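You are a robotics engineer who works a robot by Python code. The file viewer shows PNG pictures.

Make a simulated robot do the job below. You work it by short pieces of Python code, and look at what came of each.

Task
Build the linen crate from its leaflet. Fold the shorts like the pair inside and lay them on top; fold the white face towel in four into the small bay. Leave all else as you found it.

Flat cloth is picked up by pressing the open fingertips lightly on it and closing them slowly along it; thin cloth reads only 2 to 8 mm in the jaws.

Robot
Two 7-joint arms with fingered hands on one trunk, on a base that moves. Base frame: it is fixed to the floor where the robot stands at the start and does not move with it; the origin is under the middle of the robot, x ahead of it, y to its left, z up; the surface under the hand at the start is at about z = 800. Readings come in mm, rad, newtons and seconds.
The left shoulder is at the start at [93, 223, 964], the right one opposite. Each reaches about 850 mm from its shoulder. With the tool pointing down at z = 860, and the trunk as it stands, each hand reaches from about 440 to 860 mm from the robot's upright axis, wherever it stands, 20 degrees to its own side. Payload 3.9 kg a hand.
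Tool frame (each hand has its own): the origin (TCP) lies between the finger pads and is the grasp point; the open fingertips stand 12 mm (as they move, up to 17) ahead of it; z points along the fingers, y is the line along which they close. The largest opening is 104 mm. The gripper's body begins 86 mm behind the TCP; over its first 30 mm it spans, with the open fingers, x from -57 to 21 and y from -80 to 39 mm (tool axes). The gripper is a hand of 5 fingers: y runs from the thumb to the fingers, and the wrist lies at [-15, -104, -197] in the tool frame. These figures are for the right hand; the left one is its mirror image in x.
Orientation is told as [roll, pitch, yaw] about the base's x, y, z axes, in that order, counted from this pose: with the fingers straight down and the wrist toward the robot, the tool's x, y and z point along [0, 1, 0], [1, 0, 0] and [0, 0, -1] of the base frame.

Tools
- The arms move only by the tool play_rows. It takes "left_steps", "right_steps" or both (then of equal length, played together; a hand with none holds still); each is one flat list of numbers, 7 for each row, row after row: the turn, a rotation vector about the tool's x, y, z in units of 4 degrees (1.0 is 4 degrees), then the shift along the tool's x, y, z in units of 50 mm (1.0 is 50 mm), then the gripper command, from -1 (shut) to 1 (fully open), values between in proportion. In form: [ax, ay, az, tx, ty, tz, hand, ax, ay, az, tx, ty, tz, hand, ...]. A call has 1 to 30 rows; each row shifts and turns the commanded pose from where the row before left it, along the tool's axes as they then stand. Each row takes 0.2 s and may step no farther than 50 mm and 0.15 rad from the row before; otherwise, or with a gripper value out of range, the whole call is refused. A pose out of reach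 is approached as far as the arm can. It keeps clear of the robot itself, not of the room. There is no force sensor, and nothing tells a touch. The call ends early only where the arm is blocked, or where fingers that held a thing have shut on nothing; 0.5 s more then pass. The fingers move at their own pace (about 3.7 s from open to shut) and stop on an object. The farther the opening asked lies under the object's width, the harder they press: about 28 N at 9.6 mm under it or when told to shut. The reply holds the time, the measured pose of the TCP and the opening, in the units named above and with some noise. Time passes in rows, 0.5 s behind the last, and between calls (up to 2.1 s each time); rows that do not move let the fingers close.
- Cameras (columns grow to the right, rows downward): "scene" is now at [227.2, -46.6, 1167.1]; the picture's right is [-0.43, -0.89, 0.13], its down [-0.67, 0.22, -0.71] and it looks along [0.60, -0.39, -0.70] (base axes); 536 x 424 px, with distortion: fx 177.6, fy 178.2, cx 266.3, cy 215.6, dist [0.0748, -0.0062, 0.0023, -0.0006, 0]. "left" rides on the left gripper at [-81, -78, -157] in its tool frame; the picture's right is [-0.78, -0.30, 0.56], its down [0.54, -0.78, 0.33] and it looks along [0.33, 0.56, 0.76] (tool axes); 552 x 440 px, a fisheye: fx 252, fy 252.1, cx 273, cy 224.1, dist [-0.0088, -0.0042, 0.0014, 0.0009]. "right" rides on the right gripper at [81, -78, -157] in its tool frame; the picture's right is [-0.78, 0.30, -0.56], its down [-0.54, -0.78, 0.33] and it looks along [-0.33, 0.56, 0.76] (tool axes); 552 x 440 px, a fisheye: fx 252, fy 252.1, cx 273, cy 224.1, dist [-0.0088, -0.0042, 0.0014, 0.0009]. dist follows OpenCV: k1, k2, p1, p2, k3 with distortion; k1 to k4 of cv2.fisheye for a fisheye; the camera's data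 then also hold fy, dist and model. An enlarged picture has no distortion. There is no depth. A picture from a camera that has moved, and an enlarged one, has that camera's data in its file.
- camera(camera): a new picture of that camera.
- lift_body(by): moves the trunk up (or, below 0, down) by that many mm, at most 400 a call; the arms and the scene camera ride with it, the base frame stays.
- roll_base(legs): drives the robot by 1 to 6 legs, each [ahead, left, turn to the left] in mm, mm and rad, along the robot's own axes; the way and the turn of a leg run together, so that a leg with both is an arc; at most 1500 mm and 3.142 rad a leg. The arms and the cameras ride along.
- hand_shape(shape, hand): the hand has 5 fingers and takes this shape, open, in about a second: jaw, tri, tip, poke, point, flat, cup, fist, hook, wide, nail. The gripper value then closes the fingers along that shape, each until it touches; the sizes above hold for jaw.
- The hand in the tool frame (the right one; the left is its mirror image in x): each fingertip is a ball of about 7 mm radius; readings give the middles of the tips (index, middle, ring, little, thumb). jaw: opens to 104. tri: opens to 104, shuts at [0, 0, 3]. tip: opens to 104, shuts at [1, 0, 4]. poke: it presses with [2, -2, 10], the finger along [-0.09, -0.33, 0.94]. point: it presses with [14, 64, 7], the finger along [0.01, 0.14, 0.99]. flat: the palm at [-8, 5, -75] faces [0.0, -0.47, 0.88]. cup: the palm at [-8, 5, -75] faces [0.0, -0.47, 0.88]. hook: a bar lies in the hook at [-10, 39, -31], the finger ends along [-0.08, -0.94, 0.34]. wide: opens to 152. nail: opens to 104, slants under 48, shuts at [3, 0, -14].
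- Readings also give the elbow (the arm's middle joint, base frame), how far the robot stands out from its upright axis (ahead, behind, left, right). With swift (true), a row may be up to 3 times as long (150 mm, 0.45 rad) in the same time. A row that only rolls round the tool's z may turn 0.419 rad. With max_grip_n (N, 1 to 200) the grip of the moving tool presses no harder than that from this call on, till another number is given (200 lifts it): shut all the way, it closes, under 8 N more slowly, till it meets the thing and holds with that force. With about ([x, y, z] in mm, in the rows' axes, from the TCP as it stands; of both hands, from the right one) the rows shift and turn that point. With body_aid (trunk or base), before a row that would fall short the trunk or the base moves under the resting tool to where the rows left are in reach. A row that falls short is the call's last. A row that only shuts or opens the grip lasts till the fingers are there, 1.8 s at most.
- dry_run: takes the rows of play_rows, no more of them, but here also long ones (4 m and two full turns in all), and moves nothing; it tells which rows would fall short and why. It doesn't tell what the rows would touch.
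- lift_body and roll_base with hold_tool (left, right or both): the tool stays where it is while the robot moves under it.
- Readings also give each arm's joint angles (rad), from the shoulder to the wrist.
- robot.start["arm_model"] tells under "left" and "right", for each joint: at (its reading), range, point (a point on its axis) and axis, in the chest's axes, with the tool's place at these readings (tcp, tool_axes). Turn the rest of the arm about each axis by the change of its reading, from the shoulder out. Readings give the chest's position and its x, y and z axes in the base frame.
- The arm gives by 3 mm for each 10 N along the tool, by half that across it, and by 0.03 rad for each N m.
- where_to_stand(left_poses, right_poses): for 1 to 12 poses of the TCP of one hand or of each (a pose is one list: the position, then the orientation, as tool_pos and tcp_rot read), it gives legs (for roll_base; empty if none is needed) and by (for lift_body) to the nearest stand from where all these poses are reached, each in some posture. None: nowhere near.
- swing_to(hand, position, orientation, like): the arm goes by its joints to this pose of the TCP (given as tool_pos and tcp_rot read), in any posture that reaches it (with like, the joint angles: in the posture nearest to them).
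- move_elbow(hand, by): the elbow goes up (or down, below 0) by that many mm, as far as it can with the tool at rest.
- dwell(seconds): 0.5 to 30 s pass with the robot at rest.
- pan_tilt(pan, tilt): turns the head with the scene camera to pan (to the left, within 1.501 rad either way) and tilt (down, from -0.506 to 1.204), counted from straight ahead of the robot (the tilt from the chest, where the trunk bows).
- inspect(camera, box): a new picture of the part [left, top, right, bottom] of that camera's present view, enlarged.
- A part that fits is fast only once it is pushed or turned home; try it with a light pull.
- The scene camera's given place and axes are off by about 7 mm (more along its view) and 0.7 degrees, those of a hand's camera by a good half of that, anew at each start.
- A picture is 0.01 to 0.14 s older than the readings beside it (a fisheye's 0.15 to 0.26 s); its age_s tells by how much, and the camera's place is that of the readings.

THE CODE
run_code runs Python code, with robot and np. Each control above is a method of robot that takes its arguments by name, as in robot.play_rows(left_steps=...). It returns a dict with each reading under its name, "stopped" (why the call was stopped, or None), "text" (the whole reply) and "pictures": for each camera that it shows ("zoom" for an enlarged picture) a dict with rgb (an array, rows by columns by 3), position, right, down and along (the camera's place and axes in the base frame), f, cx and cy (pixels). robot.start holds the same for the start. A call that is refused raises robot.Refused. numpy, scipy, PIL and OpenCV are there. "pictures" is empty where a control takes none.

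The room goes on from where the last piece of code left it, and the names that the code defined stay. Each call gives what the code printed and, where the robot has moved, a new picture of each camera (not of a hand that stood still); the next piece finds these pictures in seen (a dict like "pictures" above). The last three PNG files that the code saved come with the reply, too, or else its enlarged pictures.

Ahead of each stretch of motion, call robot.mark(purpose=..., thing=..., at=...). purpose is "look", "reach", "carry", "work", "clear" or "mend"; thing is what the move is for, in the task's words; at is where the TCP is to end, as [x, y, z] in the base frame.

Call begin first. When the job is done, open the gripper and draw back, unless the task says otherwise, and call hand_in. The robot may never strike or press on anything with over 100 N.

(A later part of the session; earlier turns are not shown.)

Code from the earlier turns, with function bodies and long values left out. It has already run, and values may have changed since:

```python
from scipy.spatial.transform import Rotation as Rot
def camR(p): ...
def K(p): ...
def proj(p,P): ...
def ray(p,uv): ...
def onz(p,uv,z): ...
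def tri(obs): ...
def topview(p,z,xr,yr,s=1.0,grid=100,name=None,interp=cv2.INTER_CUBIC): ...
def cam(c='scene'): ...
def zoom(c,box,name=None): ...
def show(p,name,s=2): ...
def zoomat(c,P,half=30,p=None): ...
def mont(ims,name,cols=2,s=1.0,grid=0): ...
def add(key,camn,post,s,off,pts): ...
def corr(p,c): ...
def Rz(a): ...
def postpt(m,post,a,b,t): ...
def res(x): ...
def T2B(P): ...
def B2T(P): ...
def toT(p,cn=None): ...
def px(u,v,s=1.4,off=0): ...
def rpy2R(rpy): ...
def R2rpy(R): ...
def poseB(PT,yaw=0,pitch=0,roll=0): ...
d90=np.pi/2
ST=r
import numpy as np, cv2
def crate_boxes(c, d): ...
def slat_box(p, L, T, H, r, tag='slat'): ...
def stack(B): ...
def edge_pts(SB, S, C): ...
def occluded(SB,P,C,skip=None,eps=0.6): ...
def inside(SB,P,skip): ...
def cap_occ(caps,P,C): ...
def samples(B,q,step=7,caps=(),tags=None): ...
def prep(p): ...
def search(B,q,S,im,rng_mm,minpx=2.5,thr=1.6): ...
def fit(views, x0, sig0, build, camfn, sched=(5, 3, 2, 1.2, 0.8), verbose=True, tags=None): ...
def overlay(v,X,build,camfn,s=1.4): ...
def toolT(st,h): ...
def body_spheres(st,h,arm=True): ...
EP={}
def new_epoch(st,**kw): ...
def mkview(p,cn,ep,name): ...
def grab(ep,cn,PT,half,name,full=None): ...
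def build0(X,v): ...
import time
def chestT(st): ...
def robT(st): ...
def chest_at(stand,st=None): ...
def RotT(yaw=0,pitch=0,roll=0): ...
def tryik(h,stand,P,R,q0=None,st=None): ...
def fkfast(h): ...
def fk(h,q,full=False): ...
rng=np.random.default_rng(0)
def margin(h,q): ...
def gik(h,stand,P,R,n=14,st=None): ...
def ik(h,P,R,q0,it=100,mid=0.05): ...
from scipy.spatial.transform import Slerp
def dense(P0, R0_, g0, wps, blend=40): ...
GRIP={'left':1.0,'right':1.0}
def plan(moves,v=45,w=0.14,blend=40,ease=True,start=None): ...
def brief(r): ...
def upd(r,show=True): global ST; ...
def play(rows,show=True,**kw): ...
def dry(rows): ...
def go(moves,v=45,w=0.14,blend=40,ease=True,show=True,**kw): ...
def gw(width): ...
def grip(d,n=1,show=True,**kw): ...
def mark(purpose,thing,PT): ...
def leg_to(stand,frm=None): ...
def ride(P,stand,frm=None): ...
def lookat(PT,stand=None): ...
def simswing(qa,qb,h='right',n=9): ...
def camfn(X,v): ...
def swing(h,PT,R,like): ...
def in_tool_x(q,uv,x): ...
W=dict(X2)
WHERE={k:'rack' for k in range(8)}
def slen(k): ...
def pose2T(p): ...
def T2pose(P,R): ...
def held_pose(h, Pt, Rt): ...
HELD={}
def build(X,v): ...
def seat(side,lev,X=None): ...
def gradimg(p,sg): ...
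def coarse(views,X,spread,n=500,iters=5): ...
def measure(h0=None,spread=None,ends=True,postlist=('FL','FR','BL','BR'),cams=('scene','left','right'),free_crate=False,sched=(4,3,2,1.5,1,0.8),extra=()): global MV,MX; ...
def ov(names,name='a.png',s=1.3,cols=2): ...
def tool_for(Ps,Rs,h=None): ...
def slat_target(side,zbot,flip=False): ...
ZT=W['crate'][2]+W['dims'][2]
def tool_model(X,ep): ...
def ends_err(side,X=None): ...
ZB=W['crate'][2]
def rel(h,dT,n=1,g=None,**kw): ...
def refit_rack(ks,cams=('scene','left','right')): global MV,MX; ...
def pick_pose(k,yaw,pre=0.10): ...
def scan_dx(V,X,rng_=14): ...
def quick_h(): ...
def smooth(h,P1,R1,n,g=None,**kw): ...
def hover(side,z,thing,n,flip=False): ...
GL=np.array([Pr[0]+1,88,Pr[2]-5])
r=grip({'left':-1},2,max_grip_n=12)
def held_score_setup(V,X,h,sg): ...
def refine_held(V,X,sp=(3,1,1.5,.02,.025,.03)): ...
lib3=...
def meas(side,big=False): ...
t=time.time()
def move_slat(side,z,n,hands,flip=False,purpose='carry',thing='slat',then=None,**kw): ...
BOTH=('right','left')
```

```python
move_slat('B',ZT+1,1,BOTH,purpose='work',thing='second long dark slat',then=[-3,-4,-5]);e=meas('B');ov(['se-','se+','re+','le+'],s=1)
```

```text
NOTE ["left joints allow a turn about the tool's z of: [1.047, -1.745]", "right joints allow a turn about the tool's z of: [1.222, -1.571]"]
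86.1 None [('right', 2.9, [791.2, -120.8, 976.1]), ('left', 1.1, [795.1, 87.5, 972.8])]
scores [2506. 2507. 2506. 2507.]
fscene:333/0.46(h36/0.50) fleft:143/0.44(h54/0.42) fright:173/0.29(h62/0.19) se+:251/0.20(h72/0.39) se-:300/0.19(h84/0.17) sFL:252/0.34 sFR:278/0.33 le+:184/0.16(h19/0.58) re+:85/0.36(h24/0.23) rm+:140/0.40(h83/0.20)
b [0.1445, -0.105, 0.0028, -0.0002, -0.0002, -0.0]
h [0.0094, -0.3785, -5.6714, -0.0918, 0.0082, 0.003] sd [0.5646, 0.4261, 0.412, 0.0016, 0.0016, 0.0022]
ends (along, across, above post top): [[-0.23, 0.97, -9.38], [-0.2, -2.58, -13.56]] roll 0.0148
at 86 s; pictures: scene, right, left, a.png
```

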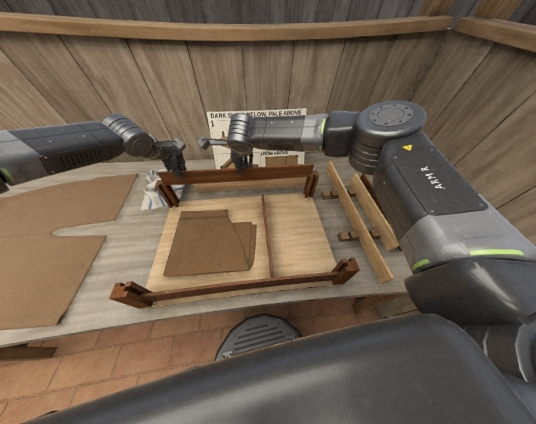

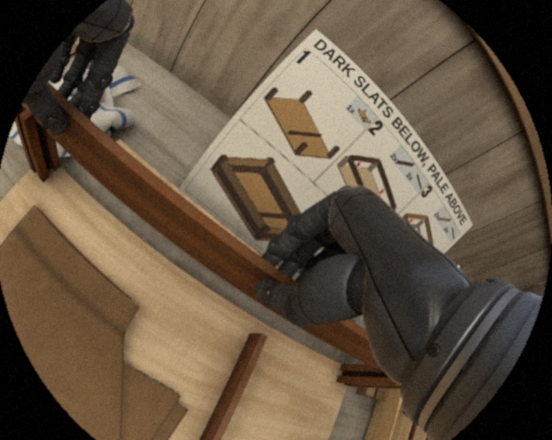

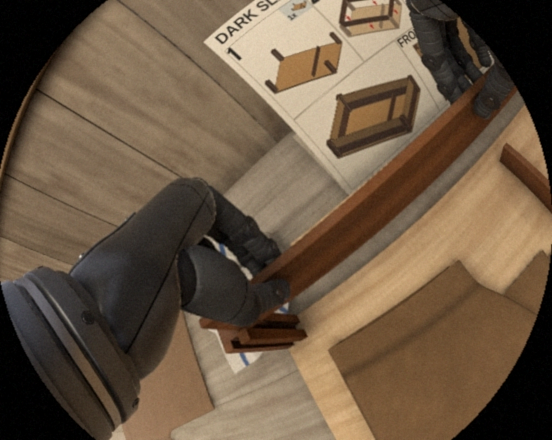

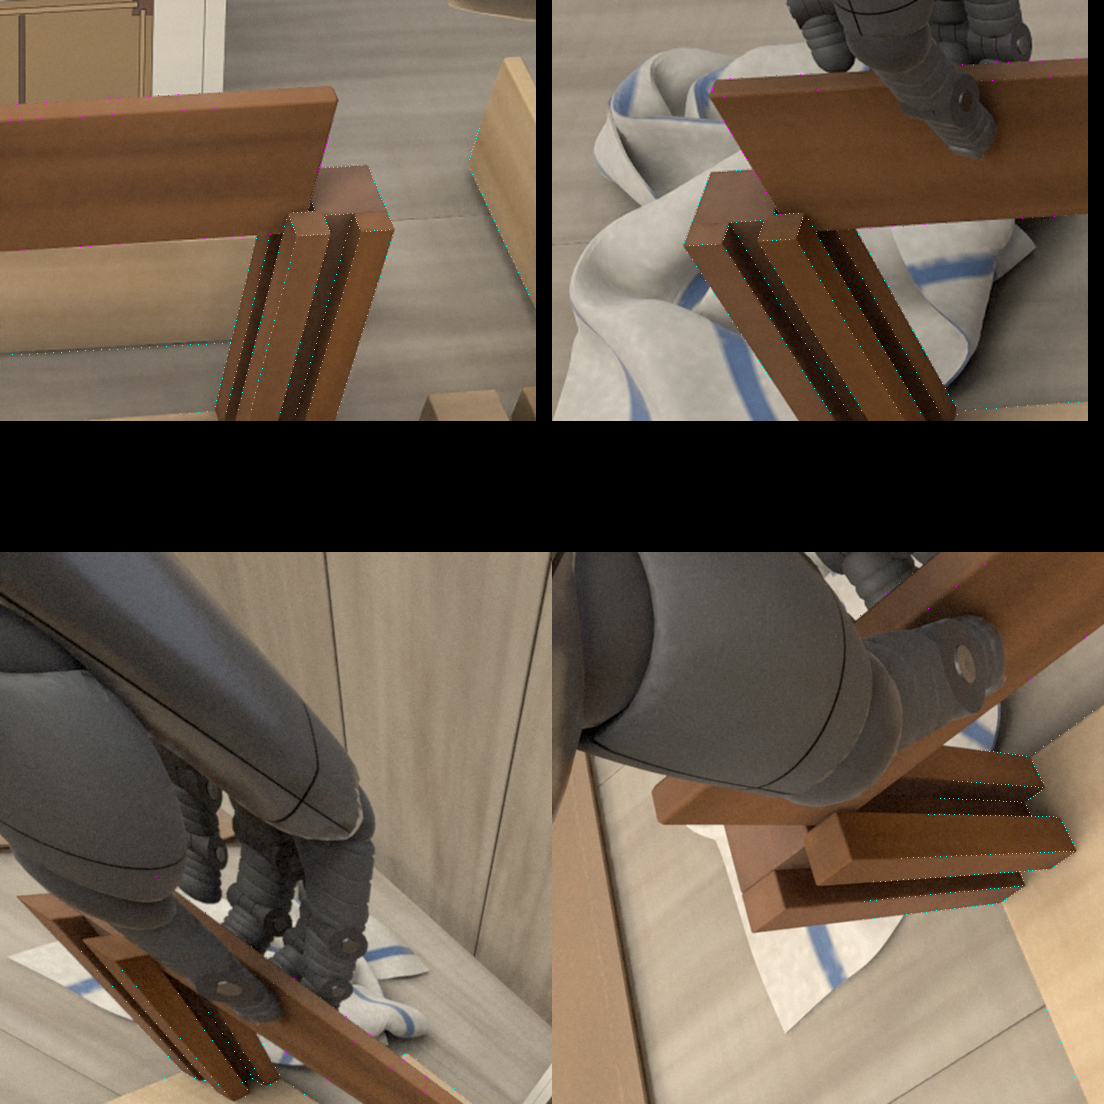

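```python
def down(hands,d,steps,thing,**kw):
    st=np.array(steps,float);st=st/st.sum()*d;rows={}
    for h in hands:
        P,R=toolT(ST,h);rows[h]=np.array([[0,0,0]+list(R.T@[0,0,-x/50])+[GRIP[h]] for x in st])
    mark('work',thing,toolT(ST,hands[0])[0]-[0,0,d])
    r=play(rows,False,**kw);print(r['time'],r['stopped'],[(h,r[h+'_width'],toolT(r,h)[0].round(1).tolist()) for h in hands]);return r
d=(ZT-11)-ZB+1
down(BOTH,d,[8,15,18,18,18,16,11,6,4],'second long dark slat')
e=meas('B');print('above base',e[:,2]+ZT-ZB);ov(['se-','se+','re+','le+'],s=1)
```

```text
NOTE ["left joints allow a turn about the tool's z of: [0.0, -1.571]", "right joints allow a turn about the tool's z of: [1.047, -0.524]"]
88.4 None [('right', 1.1, [791.9, -120.5, 863.3]), ('left', 1.1, [795.8, 87.8, 859.7])]
scores [1799. 1717. 1746. 1665.]
fscene:217/0.49(h17/0.47) fleft:103/0.14(h57/0.09) fright:126/0.24(h64/0.23) se+:172/0.21(h43/0.48) se-:72/0.53(h21/0.44) sFL:252/0.35 sFR:268/0.36 le+:21/2.25(h15/2.88) re+:63/0.25(h25/0.17) rm+:135/0.29(h87/0.29)
b [-0.171, 0.24, 0.1678, -0.0002, -0.0002, -0.0005]
h [0.1936, 0.3425, -5.293, -0.1018, 0.0202, 0.0143] sd [3.9257, 0.721, 0.8875, 0.0029, 0.0039, 0.003]
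ends (along, across, above post top): [[-0.04, -1.29, -124.42], [-0.03, 1.25, -123.06]] roll 0.0051
above base [0.45 1.81]
at 88 s; pictures: scene, right, left, a.png
```

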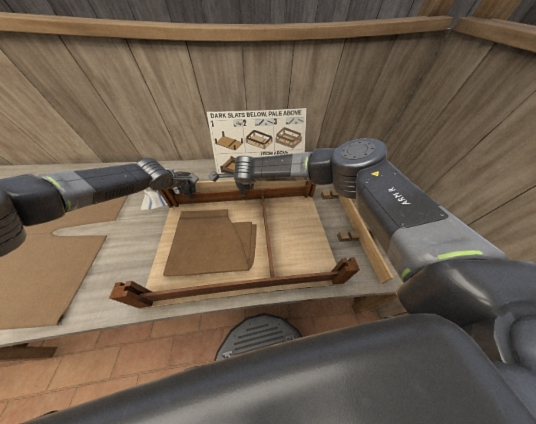

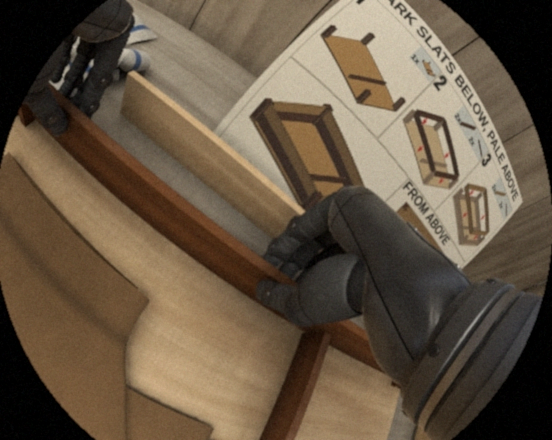

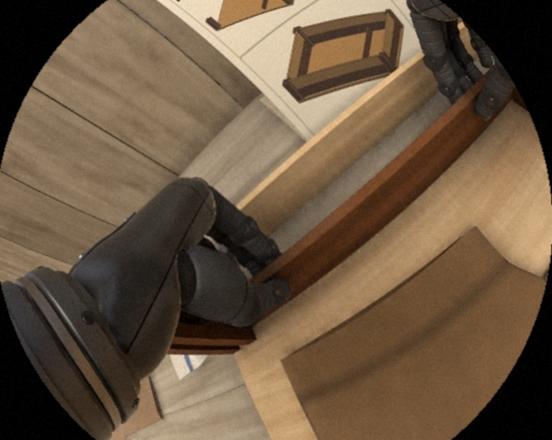

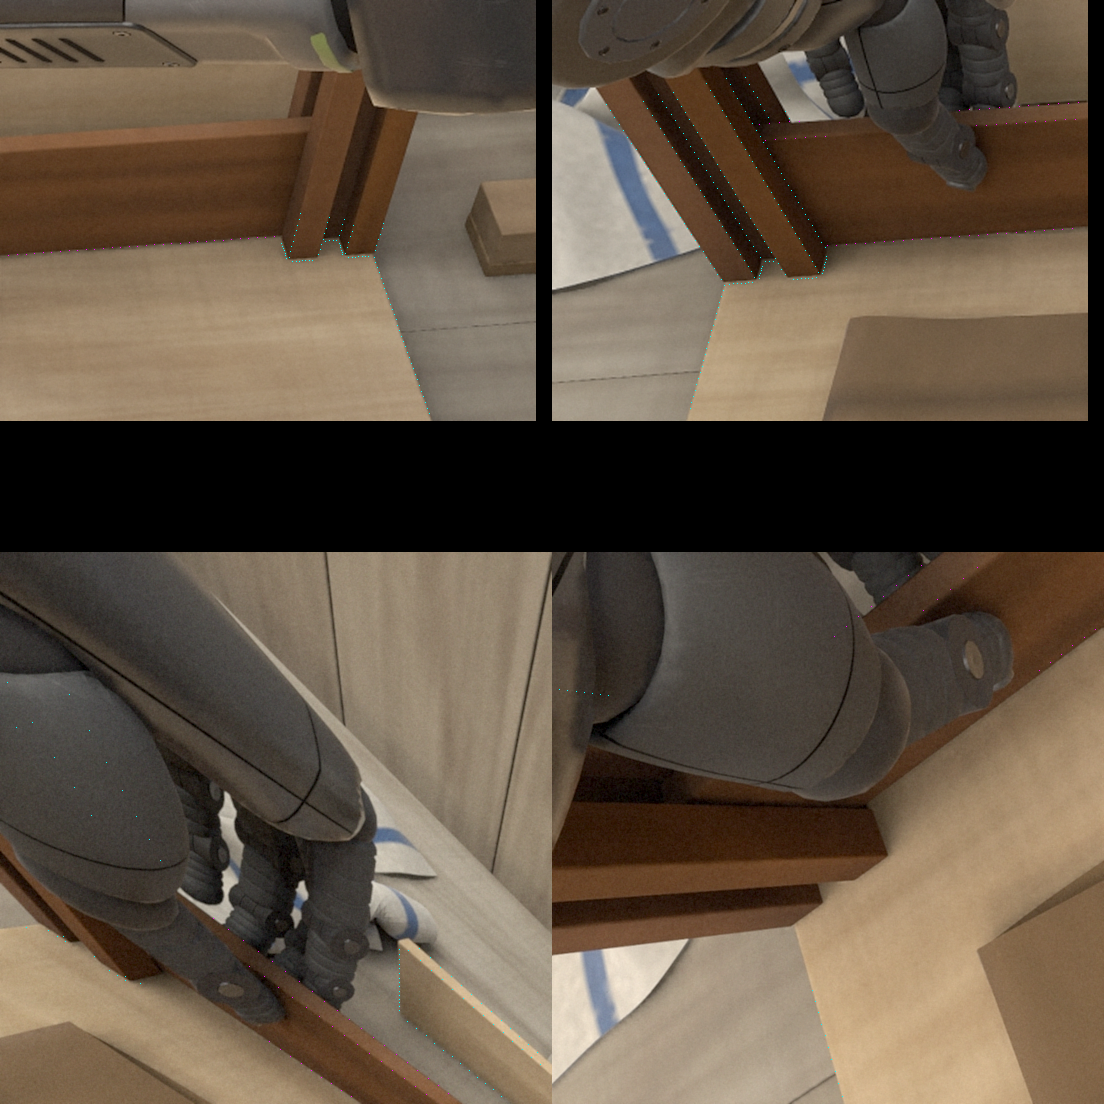

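```python
mark('clear','second long dark slat',[791,-120,990])
grip({'right':gw(22),'left':gw(22)},show=False)
WHERE[5]=('B',0)
W['s6']=W['s6']+[0,-3,0,0,0,0.11]
Pr,Rr=toolT(ST,'right');Pl,Rl=toolT(ST,'left')
G,Rg=pick_pose(7,-d90,0.05);print(G)
mark('reach','short dark slat',G+[0,0,45])
rows,_=plan({'right':[([Pr[0]-8,Pr[1],995],),([G[0],G[1],985],Rg,gw(18)),(G+[0,0,45],)],
             'left':[([Pl[0]-8,Pl[1],995],),([670,150,1095],RotT(-1.1),gw(60)),([668,153,1096],)]},blend=[60,50])
dry(rows);play(rows)
refit_rack([7])
```

```text
NOTE ["left joints allow a turn about the tool's z of: [0.0, -1.571]", "right joints allow a turn about the tool's z of: [1.047, -0.524]"]
[ 672.52 -796.25  857.67]
DRY 21 every row is in reach
left fingertips at the last pose, as now bent (base frame): [[674.0, -107.0, 1091.0], [691.0, -105.0, 1091.0], [707.0, -104.0, 1095.0], [723.0, -103.0, 1108.0], [676.0, -69.0, 1092.0]]
right fingertips at the last pose, as now bent (base frame): [[356.0, -999.0, 896.0], [340.0, -994.0, 896.0], [325.0, -989.0, 900.0], [310.0, -987.0, 912.0], [362.0, -961.0, 897.0]]
NOTE ["left joints allow a turn about the tool's z of: [1.222, -3.84]", "right joints allow a turn about the tool's z of: [0.698, -1.047]"]
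t=95.8 stop=None rob=[163.611, -151.637, 0.097]
 l P=[666.4, 152.3, 1095.3] rpy=[0.005, 0.002, -1.106] w=61.5 q=[1.8, 0.93, -1.62, 1.38, 2.11, -1.23, -0.79] el=[344.0, 340.0, 1249.0]
 r P=[673.5, -795.9, 900.6] rpy=[0.0, 0.004, -1.52] w=18.9 q=[1.6, 1.2, -1.97, 1.08, 1.08, -1.23, 1.7] el=[368.0, -657.0, 1200.0]
b [0.313, -1.295, -0.197, -0.0, -0.0, -0.001]
0 [868.719, -184.596, 832.842, 1.552, 0.001, 0.013]
1 [672.058, -556.166, 841.252, -0.001, -0.0, -0.017]
3 [671.782, -639.904, 841.097, 0.001, -0.0, 0.056]
4 [668.775, -676.341, 841.155, 0.0, 0.0, -0.004]
6 [671.664, -758.411, 841.306, 0.0, -0.001, 0.111]
7 [672.213, -796.08, 840.809, -0.001, 0.001, -0.007]
at 96 s; pictures: scene, right, left, 574_zoom.png, 576_zoom.png, 577_zoom.png
```

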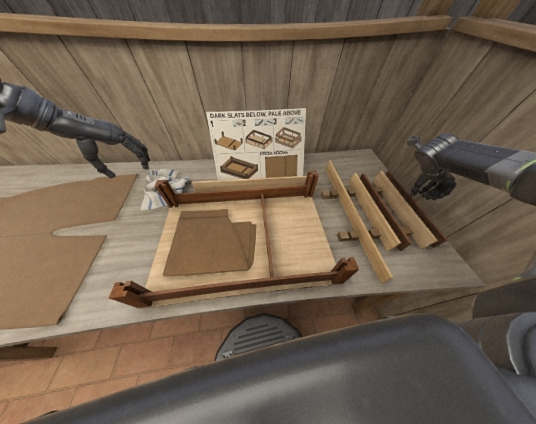

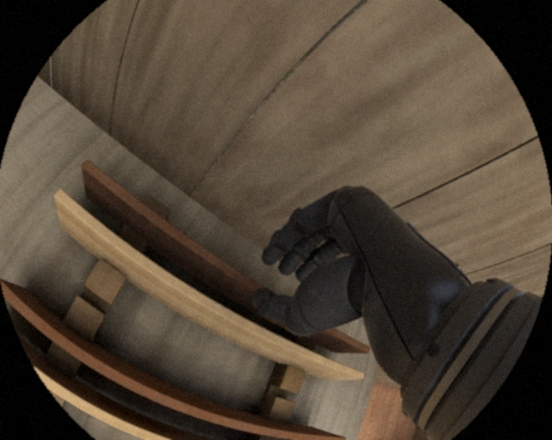

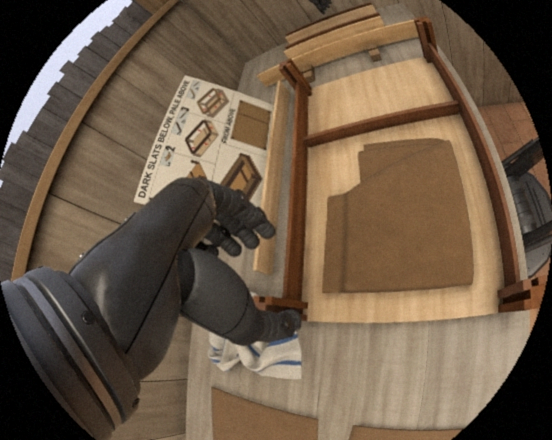

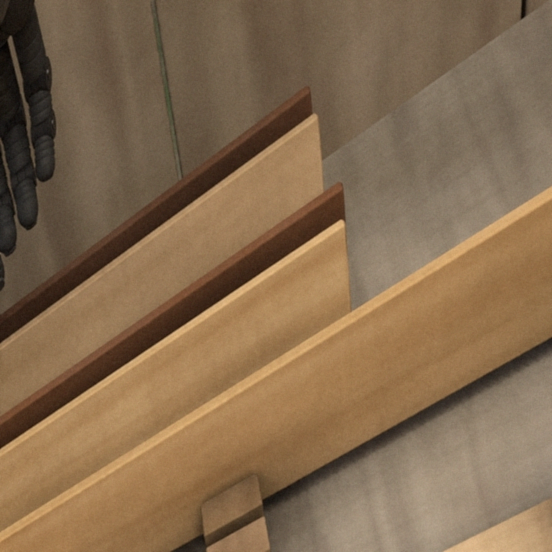

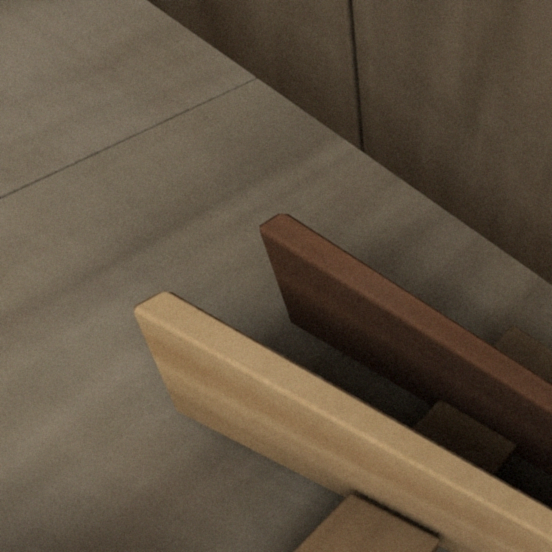

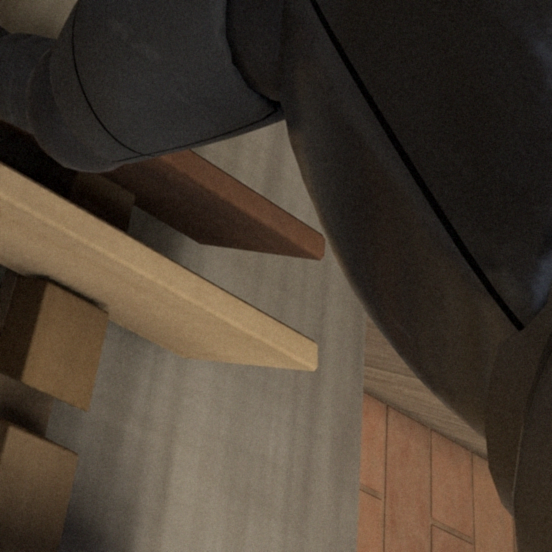

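```python
def pick(k,yaw,pre,thing,dy=0,force=12,hand='right'):
    G,Rg=pick_pose(k,yaw,pre);G=G+[0,dy,0]
    mark('reach',thing,G)
    go({hand:[(G,Rg)]},v=22,show=False)
    r=grip({hand:-1},max_grip_n=force,show=False);print(r['time'],r['stopped'],r[hand+'_width'],r[hand+'_fingertips'])
    WHERE[k]='held';HELD.update(hand=hand,h=np.array([0,0,-4.5,-0.11 if hand=='right' else 0.11,0.01,0.02]))
pick(7,-d90,0.05,'short dark slat',dy=-1.5)
P,R=toolT(ST,'right')
Ph,Rh=tool_for(*slat_target('R',ZT+14))
mark('carry','short dark slat',Ph)
rows,_=plan({'right':[(P+[0,0,70],),(P+[0,0,160],),(Ph+[0,-10,16],Rh),(Ph,)]},v=[22,40,40,12],blend=[0,60,14])
dry(rows);play(rows);print(ST['right_fingertips'])
e=meas('R',True);print(list(MV));ov(['se-','se+','re+','le-'],s=1)
```

```text
NOTE ["right joints allow a turn about the tool's z of: [0.524, -1.047]"]
NOTE ["right joints allow a turn about the tool's z of: [0.524, -1.047]"]
98.1 None 2.7 [[5.5, 8.3, 3.6], [-10.5, 8.8, 4.2], [-27.6, 6.8, 0.4], [-41.7, 5.8, -11.9], [-0.5, -10.1, 3.1]]
DRY 17 every row is in reach
right fingertips at the last pose, as now bent (base frame): [[425.0, -606.0, 994.0], [409.0, -603.0, 993.0], [393.0, -596.0, 996.0], [380.0, -592.0, 1009.0], [425.0, -587.0, 994.0]]
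NOTE ["right joints allow a turn about the tool's z of: [0.349, -5.411]"]
t=102.7 stop=None rob=[163.611, -151.637, 0.097]
 l P=[666.9, 153.5, 1094.9] rpy=[0.005, 0.0, -1.104] w=61.5 q=[1.82, 0.93, -1.65, 1.38, 2.13, -1.22, -0.8] el=[343.0, 340.0, 1253.0]
 r P=[602.8, -413.3, 997.1] rpy=[0.012, -0.026, -1.466] w=2.5 q=[1.93, 0.8, -2.05, 2.0, 1.4, -1.88, 2.69] el=[454.0, -572.0, 1279.0]
[[5.8, 10.4, 3.9], [-10.5, 8.8, 4.2], [-26.6, 6.0, 0.1], [-41.9, 5.3, -12.2], [-0.5, -10.1, 3.1]]
scores [2380. 2380. 2381. 2380.]
fscene:391/0.50(h20/0.42) fleft:441/0.49(h24/0.43) fright:385/0.34(h60/0.24) se+:176/0.19(h7/1.63) se-:282/0.36(h77/0.50) sFL:250/0.37 sBL:245/0.21 le+:317/0.26(h67/0.26) le-:140/0.36(h18/0.17) lFL:86/0.33 lBL:130/0.48 re+:330/0.41(h64/0.52) rm+:212/0.36(h105/0.57)
b [-0.1436, -0.2145, 0.2376, -0.0005, -0.0004, -0.0003]
h [-1.0386, 2.2209, -3.0416, -0.1256, 0.0375, 0.0073] sd [0.4573, 0.399, 0.3917, 0.001, 0.0013, 0.0021]
ends (along, across, above post top): [[-1.38, -0.71, 8.48], [-1.2, 7.57, 16.42]] roll 0.017
['fscene', 'fleft', 'fright', 'se+', 'se-', 'sFL', 'sBL', 'le+', 'le-', 'lFL', 'lBL', 're+', 'rm+']
at 103 s; pictures: scene, right, a.png
```

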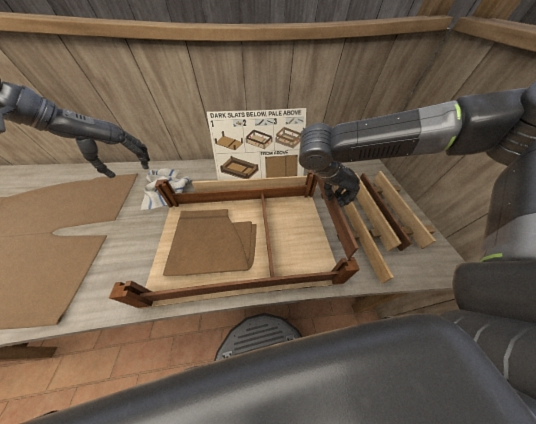

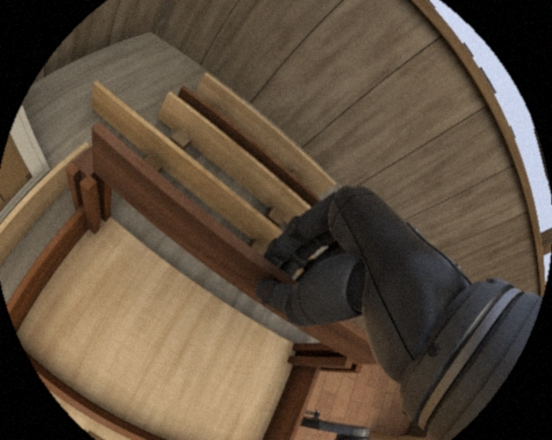

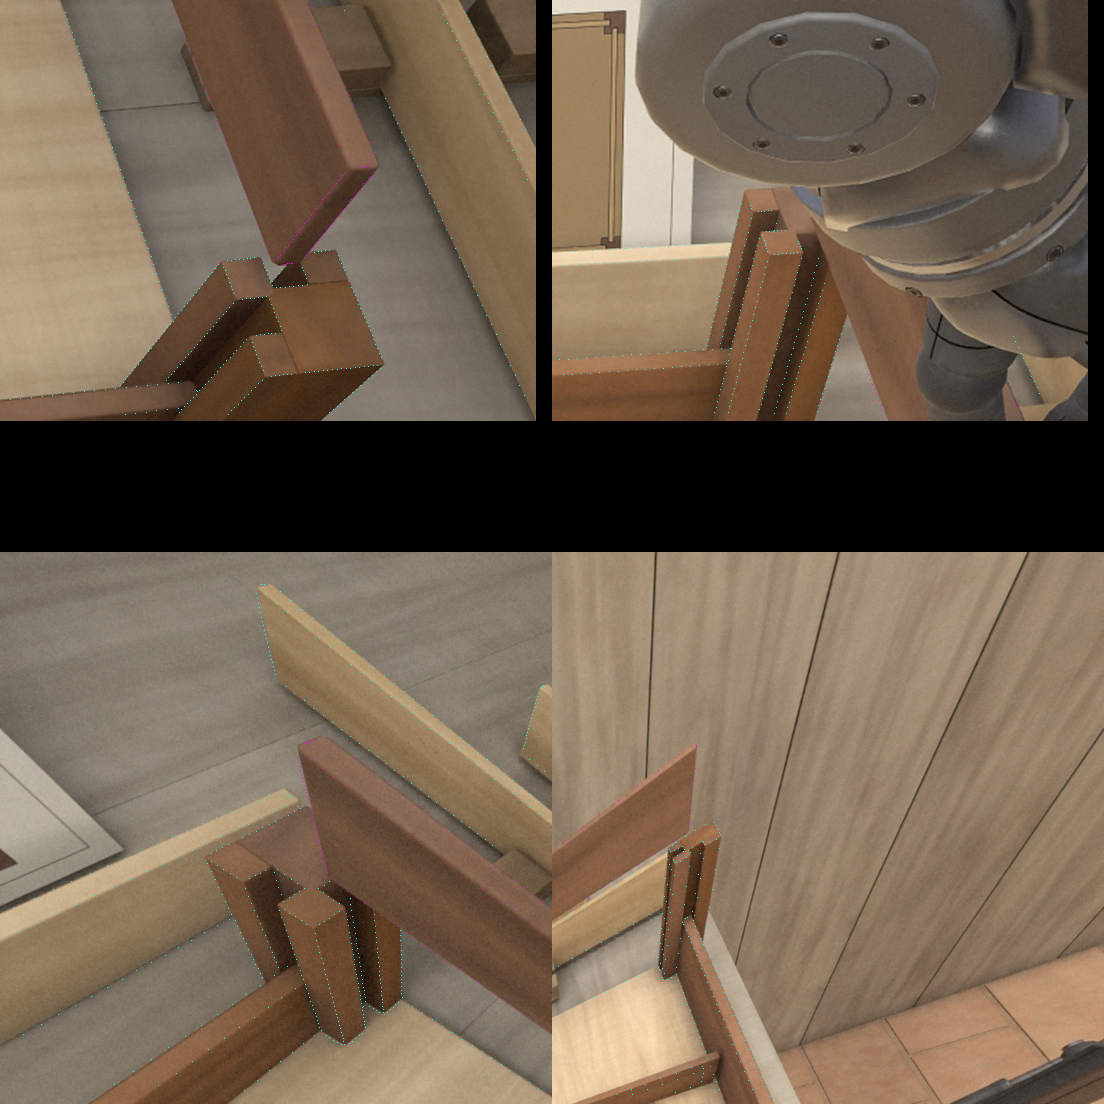

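```python
def insert(side,hands,thing,flip=False,n=5):
    move_slat(side,ZT+3,n,hands,flip,thing=thing);e=meas(side)
    if np.abs(e[:,1]).max()<2.5 and np.abs(e[:,0]).max()<2 and e[:,2].min()>0.5:
        move_slat(side,ZT+1.5,1,hands,flip,purpose='work',thing=thing,then=[0,-3,-4,-5]);e=meas(side)
    return e
e=insert('R',('right',),'short dark slat');ov(['se-','se+','re+','le+'],s=1)
```

```text
NOTE ["right joints allow a turn about the tool's z of: [0.349, -5.411]"]
103.9 None [('right', 2.5, [603.0, -417.6, 987.7])]
scores [2417. 2421. 2417. 2421.]
fscene:382/0.50(h22/0.36) fleft:419/0.46(h27/0.39) fright:370/0.36(h60/0.30) se+:162/0.25(h16/0.17) se-:301/0.35(h85/0.49) sFL:254/0.37 sBL:243/0.22 le+:302/0.28(h68/0.36) le-:125/0.38(h18/0.09) lFL:86/0.30 lBL:136/0.47 re+:319/0.42(h63/0.48) rm+:209/0.26(h105/0.25)
b [-0.268, -0.5039, -0.013, -0.0005, -0.0003, -0.0005]
h [-0.907, 1.6396, -3.2447, -0.1203, 0.0325, 0.0074] sd [0.4579, 0.4012, 0.3953, 0.001, 0.0013, 0.0021]
ends (along, across, above post top): [[-0.0, -0.23, 2.99], [0.0, -2.0, 2.16]] roll 0.003
NOTE ["right joints allow a turn about the tool's z of: [0.349, -5.411]"]
105.3 None [('right', 3.4, [603.4, -415.8, 982.0])]
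scores [2416. 2416. 2416. 2416.]
fscene:378/0.50(h21/0.35) fleft:417/0.47(h27/0.56) fright:361/0.36(h59/0.23) se+:142/0.26(h7/0.21) se-:299/0.34(h85/0.45) sFL:252/0.33 sBL:238/0.18 le+:310/0.24(h68/0.41) le-:123/0.32(h18/0.09) lFL:84/0.30 lBL:122/0.43 re+:304/0.40(h64/0.51) rm+:201/0.24(h105/0.25)
b [-0.1914, -0.6789, 0.2581, -0.0006, -0.0002, -0.0003]
h [-1.0778, 1.9168, -0.3933, -0.101, 0.04, -0.0275] sd [0.4592, 0.4008, 0.3953, 0.001, 0.0013, 0.002]
ends (along, across, above post top): [[0.09, 3.02, -0.01], [0.17, -4.76, 0.1]] roll 0.0402
at 105 s; pictures: scene, right, a.png
```

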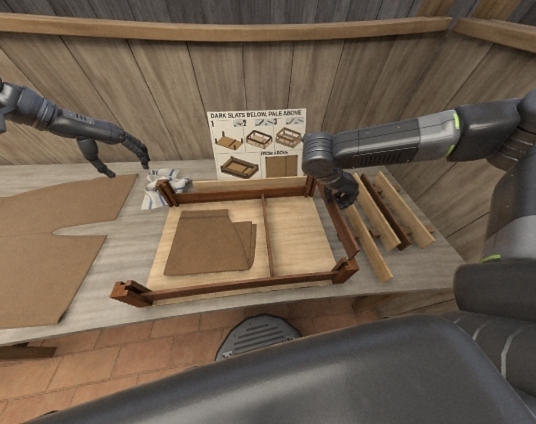

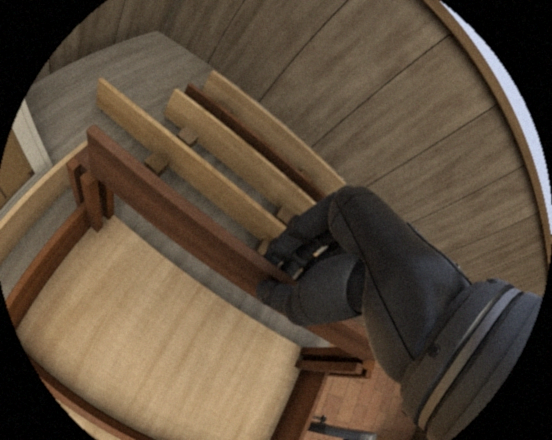

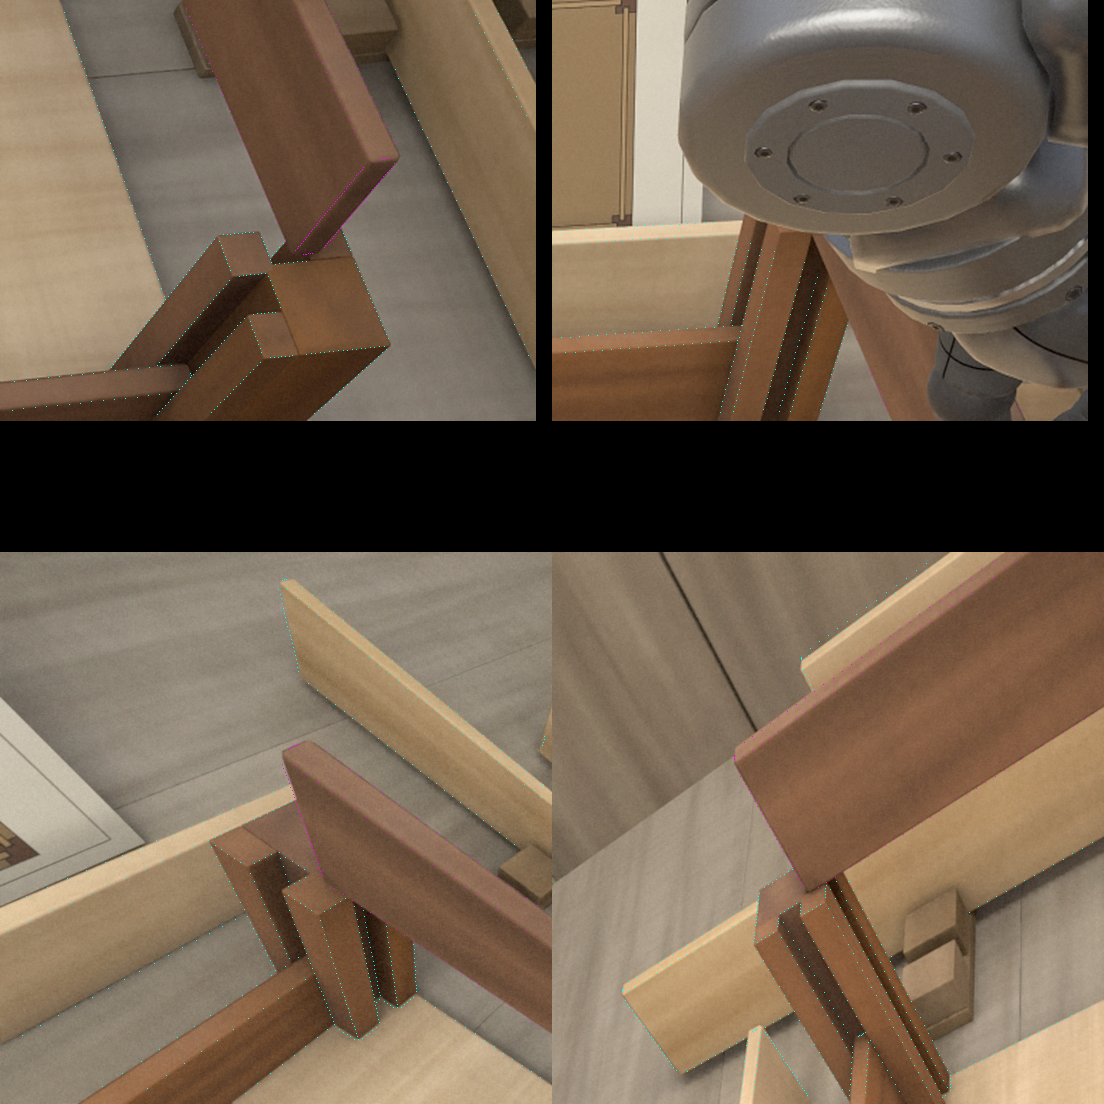

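```python
def relrows(h,ds,rot=None):
    P,R=toolT(ST,h);rows=[]
    for i,d in enumerate(ds):
        w=np.zeros(3) if rot is None else R.T@np.array(rot[i],float)
        rows.append(list(w/np.radians(4))+list(R.T@np.array(d,float)/50)+[GRIP[h]]);R=R@Rot.from_rotvec(w).as_matrix()
    return np.array(rows)
def nudge(h,ds,rot=None,purpose='work',thing='slat',**kw):
    mark(purpose,thing,toolT(ST,h)[0]+np.sum(ds,0))
    r=play({h:relrows(h,ds,rot)},False,**kw);print(r['time'],r['stopped'],r[h+'_width'],toolT(r,h)[0].round(1).tolist(),R2rpy(toolT(r,h)[1]).round(3).tolist());return r
nudge('right',[[0,0,8],[0,-1.5,0],[0,-2,0]],rot=[[0,0,-0.01],[0,0,-0.01],[0,0,-0.005]],purpose='mend',thing='short dark slat');e=meas('R')
```

```text
NOTE ["right joints allow a turn about the tool's z of: [0.349, -5.411]"]
106.3 None 2.9 [603.4, -420.1, 982.5] [0.033, -0.012, -1.466]
scores [2479. 2478. 2479. 2477.]
fscene:379/0.51(h22/0.40) fleft:428/0.47(h27/0.55) fright:377/0.34(h60/0.24) se+:160/0.20(h17/0.14) se-:302/0.36(h83/0.40) sFL:245/0.33 sBL:242/0.19 le+:298/0.22(h68/0.31) le-:128/0.36(h18/0.26) lFL:85/0.28 lBL:138/0.50 re+:320/0.38(h64/0.35) rm+:199/0.26(h105/0.21)
b [-0.4054, -0.5507, -0.1668, -0.0003, -0.0002, -0.0007]
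h [-0.8644, 2.0065, -1.0323, -0.0841, 0.0466, -0.0266] sd [0.459, 0.4006, 0.3973, 0.001, 0.0014, 0.002]
ends (along, across, above post top): [[-0.47, -1.32, -2.84], [-0.38, -8.11, 1.68]] roll 0.0363
at 106 s; pictures: scene, right, 638_zoom.png, 639_zoom.png, 640_zoom.png
```

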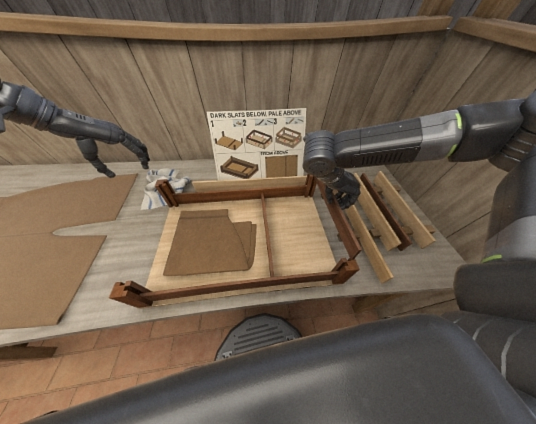

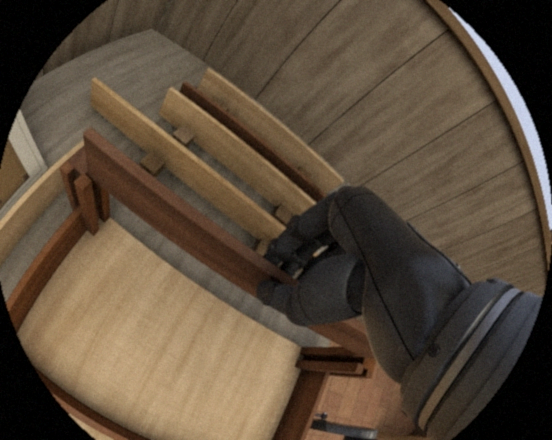

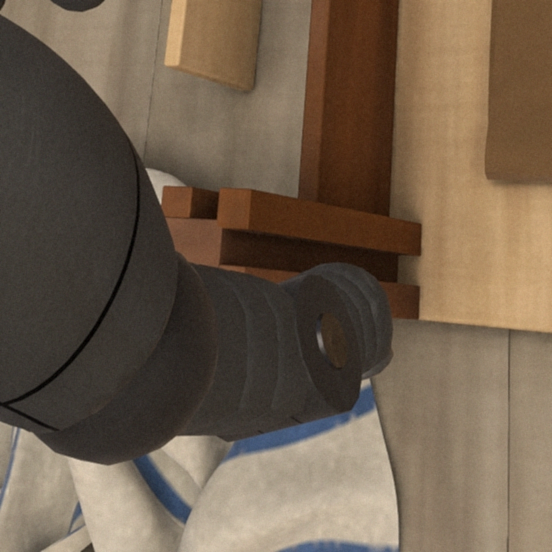

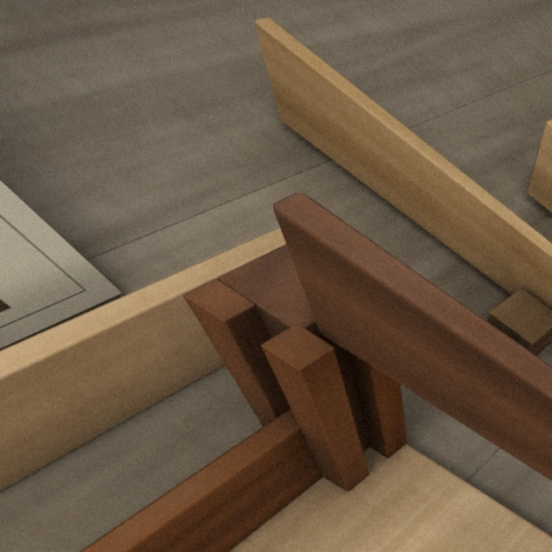

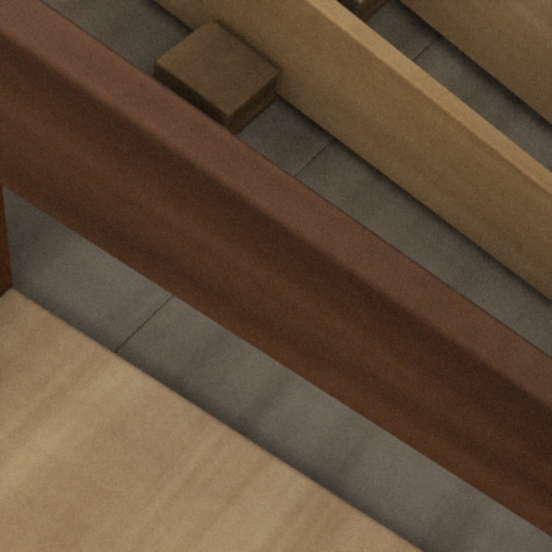

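```python
TP=[0.0]
def slat_target(side,zbot,flip=False):
    p=seat(side,0);p[2]=zbot+W['sl'][3]/2
    if flip:p[3]+=np.pi
    p[4]=TP[0]
    return pose2T(p)
TP[0]=7/362
move_slat('R',ZT-1.8,3,('right',),purpose='work',thing='short dark slat');e=meas('R')
TP[0]=0
ov(['se-','re+'],s=1)
```

```text
NOTE ["right joints allow a turn about the tool's z of: [0.349, -5.411]"]
107.2 None [('right', 2.7, [603.4, -417.3, 982.0])]
scores [2424. 2421. 2424. 2421.]
fscene:388/0.50(h23/0.53) fleft:427/0.46(h27/0.63) fright:375/0.56(h60/0.20) se+:203/0.27(h27/1.40) se-:298/0.38(h83/0.64) sFL:255/0.33 sBL:246/0.19 le+:320/0.34(h67/0.29) le-:127/0.42(h18/0.31) lFL:88/0.32 lBL:132/0.64 re+:297/0.59(h63/0.29) rm+:170/1.01(h104/0.76)
b [-0.8851, -0.6184, -0.0412, -0.0014, -0.0, 0.0001]
h [-0.893, 0.8388, -1.4313, -0.0815, 0.0491, -0.0236] sd [0.4604, 0.4034, 0.404, 0.001, 0.0013, 0.0022]
ends (along, across, above post top): [[-1.03, -1.69, -4.87], [-0.95, -0.87, 2.85]] roll -0.0034
at 107 s; pictures: scene, a.png
```

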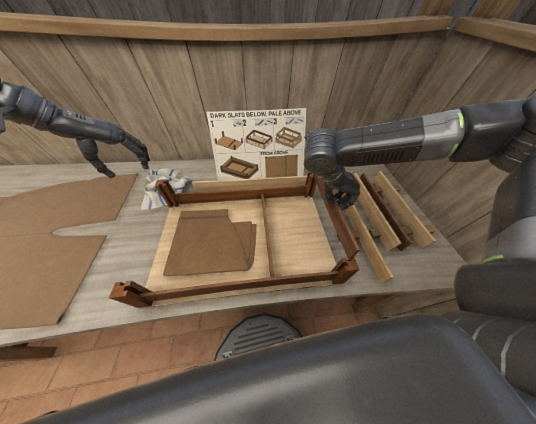

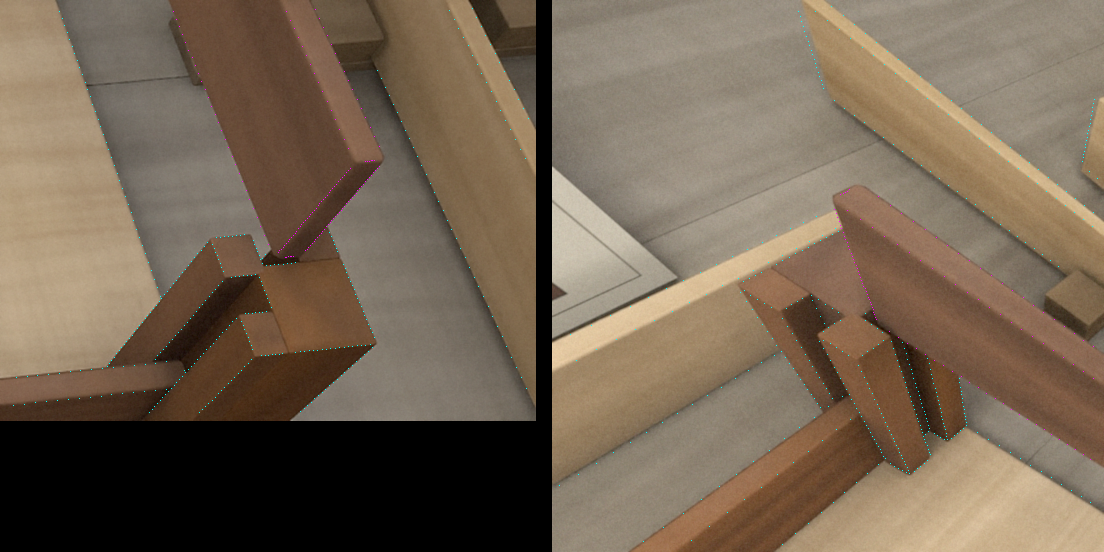

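```python
nudge('right',[[0.7,0.6,0],[0,0,-3],[0,0,-4],[0,0,-4]],rot=[[0,0,0],[0,-0.01,0],[0,-0.008,0],[0,0,0]],thing='short dark slat');e=meas('R')
ov(['se-','re+'],s=1)
```

```text
NOTE ["right joints allow a turn about the tool's z of: [0.349, -5.411]"]
108.3 None 2.7 [603.5, -416.6, 970.9] [0.049, 0.024, -1.492]
scores [2167. 2171. 2166. 2169.]
fscene:373/0.51(h22/0.39) fleft:427/0.52(h28/0.60) fright:360/0.33(h59/0.30) se+:136/0.25(h1/2.45) se-:288/0.36(h81/0.35) sFL:251/0.31 sBL:247/0.18 le+:348/0.29(h62/0.45) le-:123/0.41(h18/0.19) lFL:86/0.25 lBL:131/0.52 re+:300/0.38(h58/0.44) rm+:198/0.24(h108/0.37)
b [-0.023, -0.5403, 0.2716, -0.0006, -0.0005, -0.0001]
h [-1.023, 2.1788, 0.3049, -0.0911, 0.1063, -0.0108] sd [0.4625, 0.3997, 0.3958, 0.001, 0.0013, 0.0021]
ends (along, across, above post top): [[-2.28, -0.67, -20.92], [-1.63, 3.24, 0.5]] roll -0.0176
at 108 s; pictures: scene, right, a.png
```

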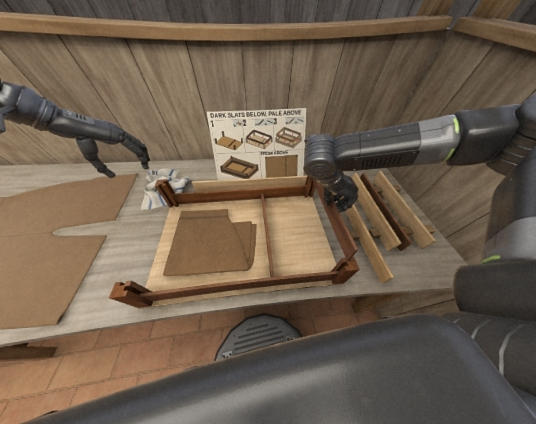

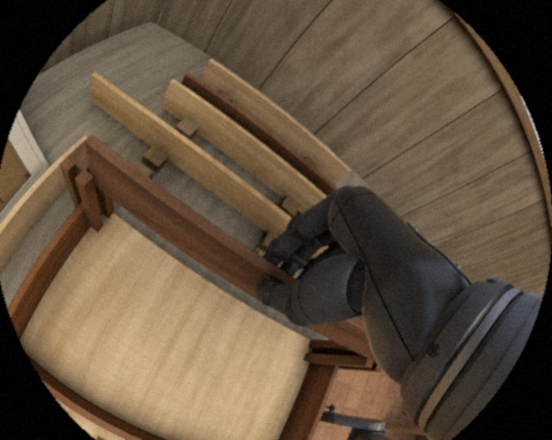

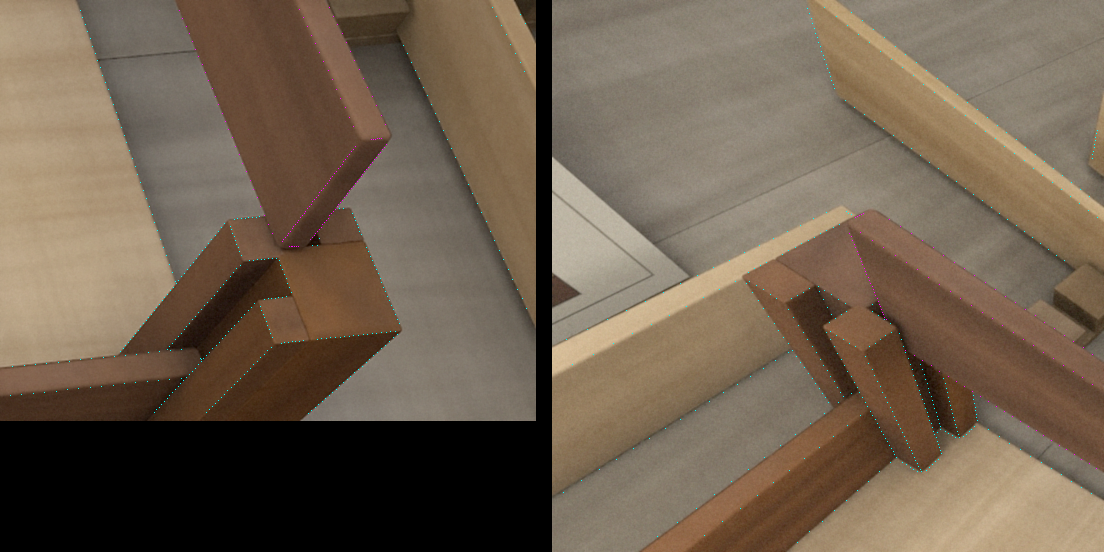

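```python
nudge('right',[[1.0,-0.8,0.5],[0.8,-0.9,0],[0,-0.5,0]],thing='short dark slat');e=meas('R')
ov(['se-','re+'],s=1)
```

```text
NOTE ["right joints allow a turn about the tool's z of: [0.349, -5.411]"]
109.0 None 2.7 [605.7, -418.8, 971.3] [0.047, 0.024, -1.489]
scores [2321. 2326. 2321. 2326.]
fscene:377/0.49(h22/0.31) fleft:432/0.49(h29/0.43) fright:359/0.34(h58/0.27) se+:198/0.34(h24/2.24) se-:296/0.47(h82/0.98) sFL:251/0.36 sBL:246/0.17 le+:358/0.27(h64/0.59) le-:126/0.38(h18/0.25) lFL:86/0.32 lBL:136/0.55 re+:312/0.41(h64/0.48) rm+:190/0.32(h106/0.38)
b [-0.5219, -0.1029, -0.1431, -0.0002, 0.0001, -0.0003]
h [-1.5089, 2.4952, -1.2219, -0.0852, 0.1012, -0.0196] sd [0.4616, 0.4005, 0.4011, 0.0011, 0.0014, 0.0021]
ends (along, across, above post top): [[-0.88, -1.17, -22.12], [-0.3, -0.01, -1.68]] roll -0.0083
at 109 s; pictures: scene, a.png
```

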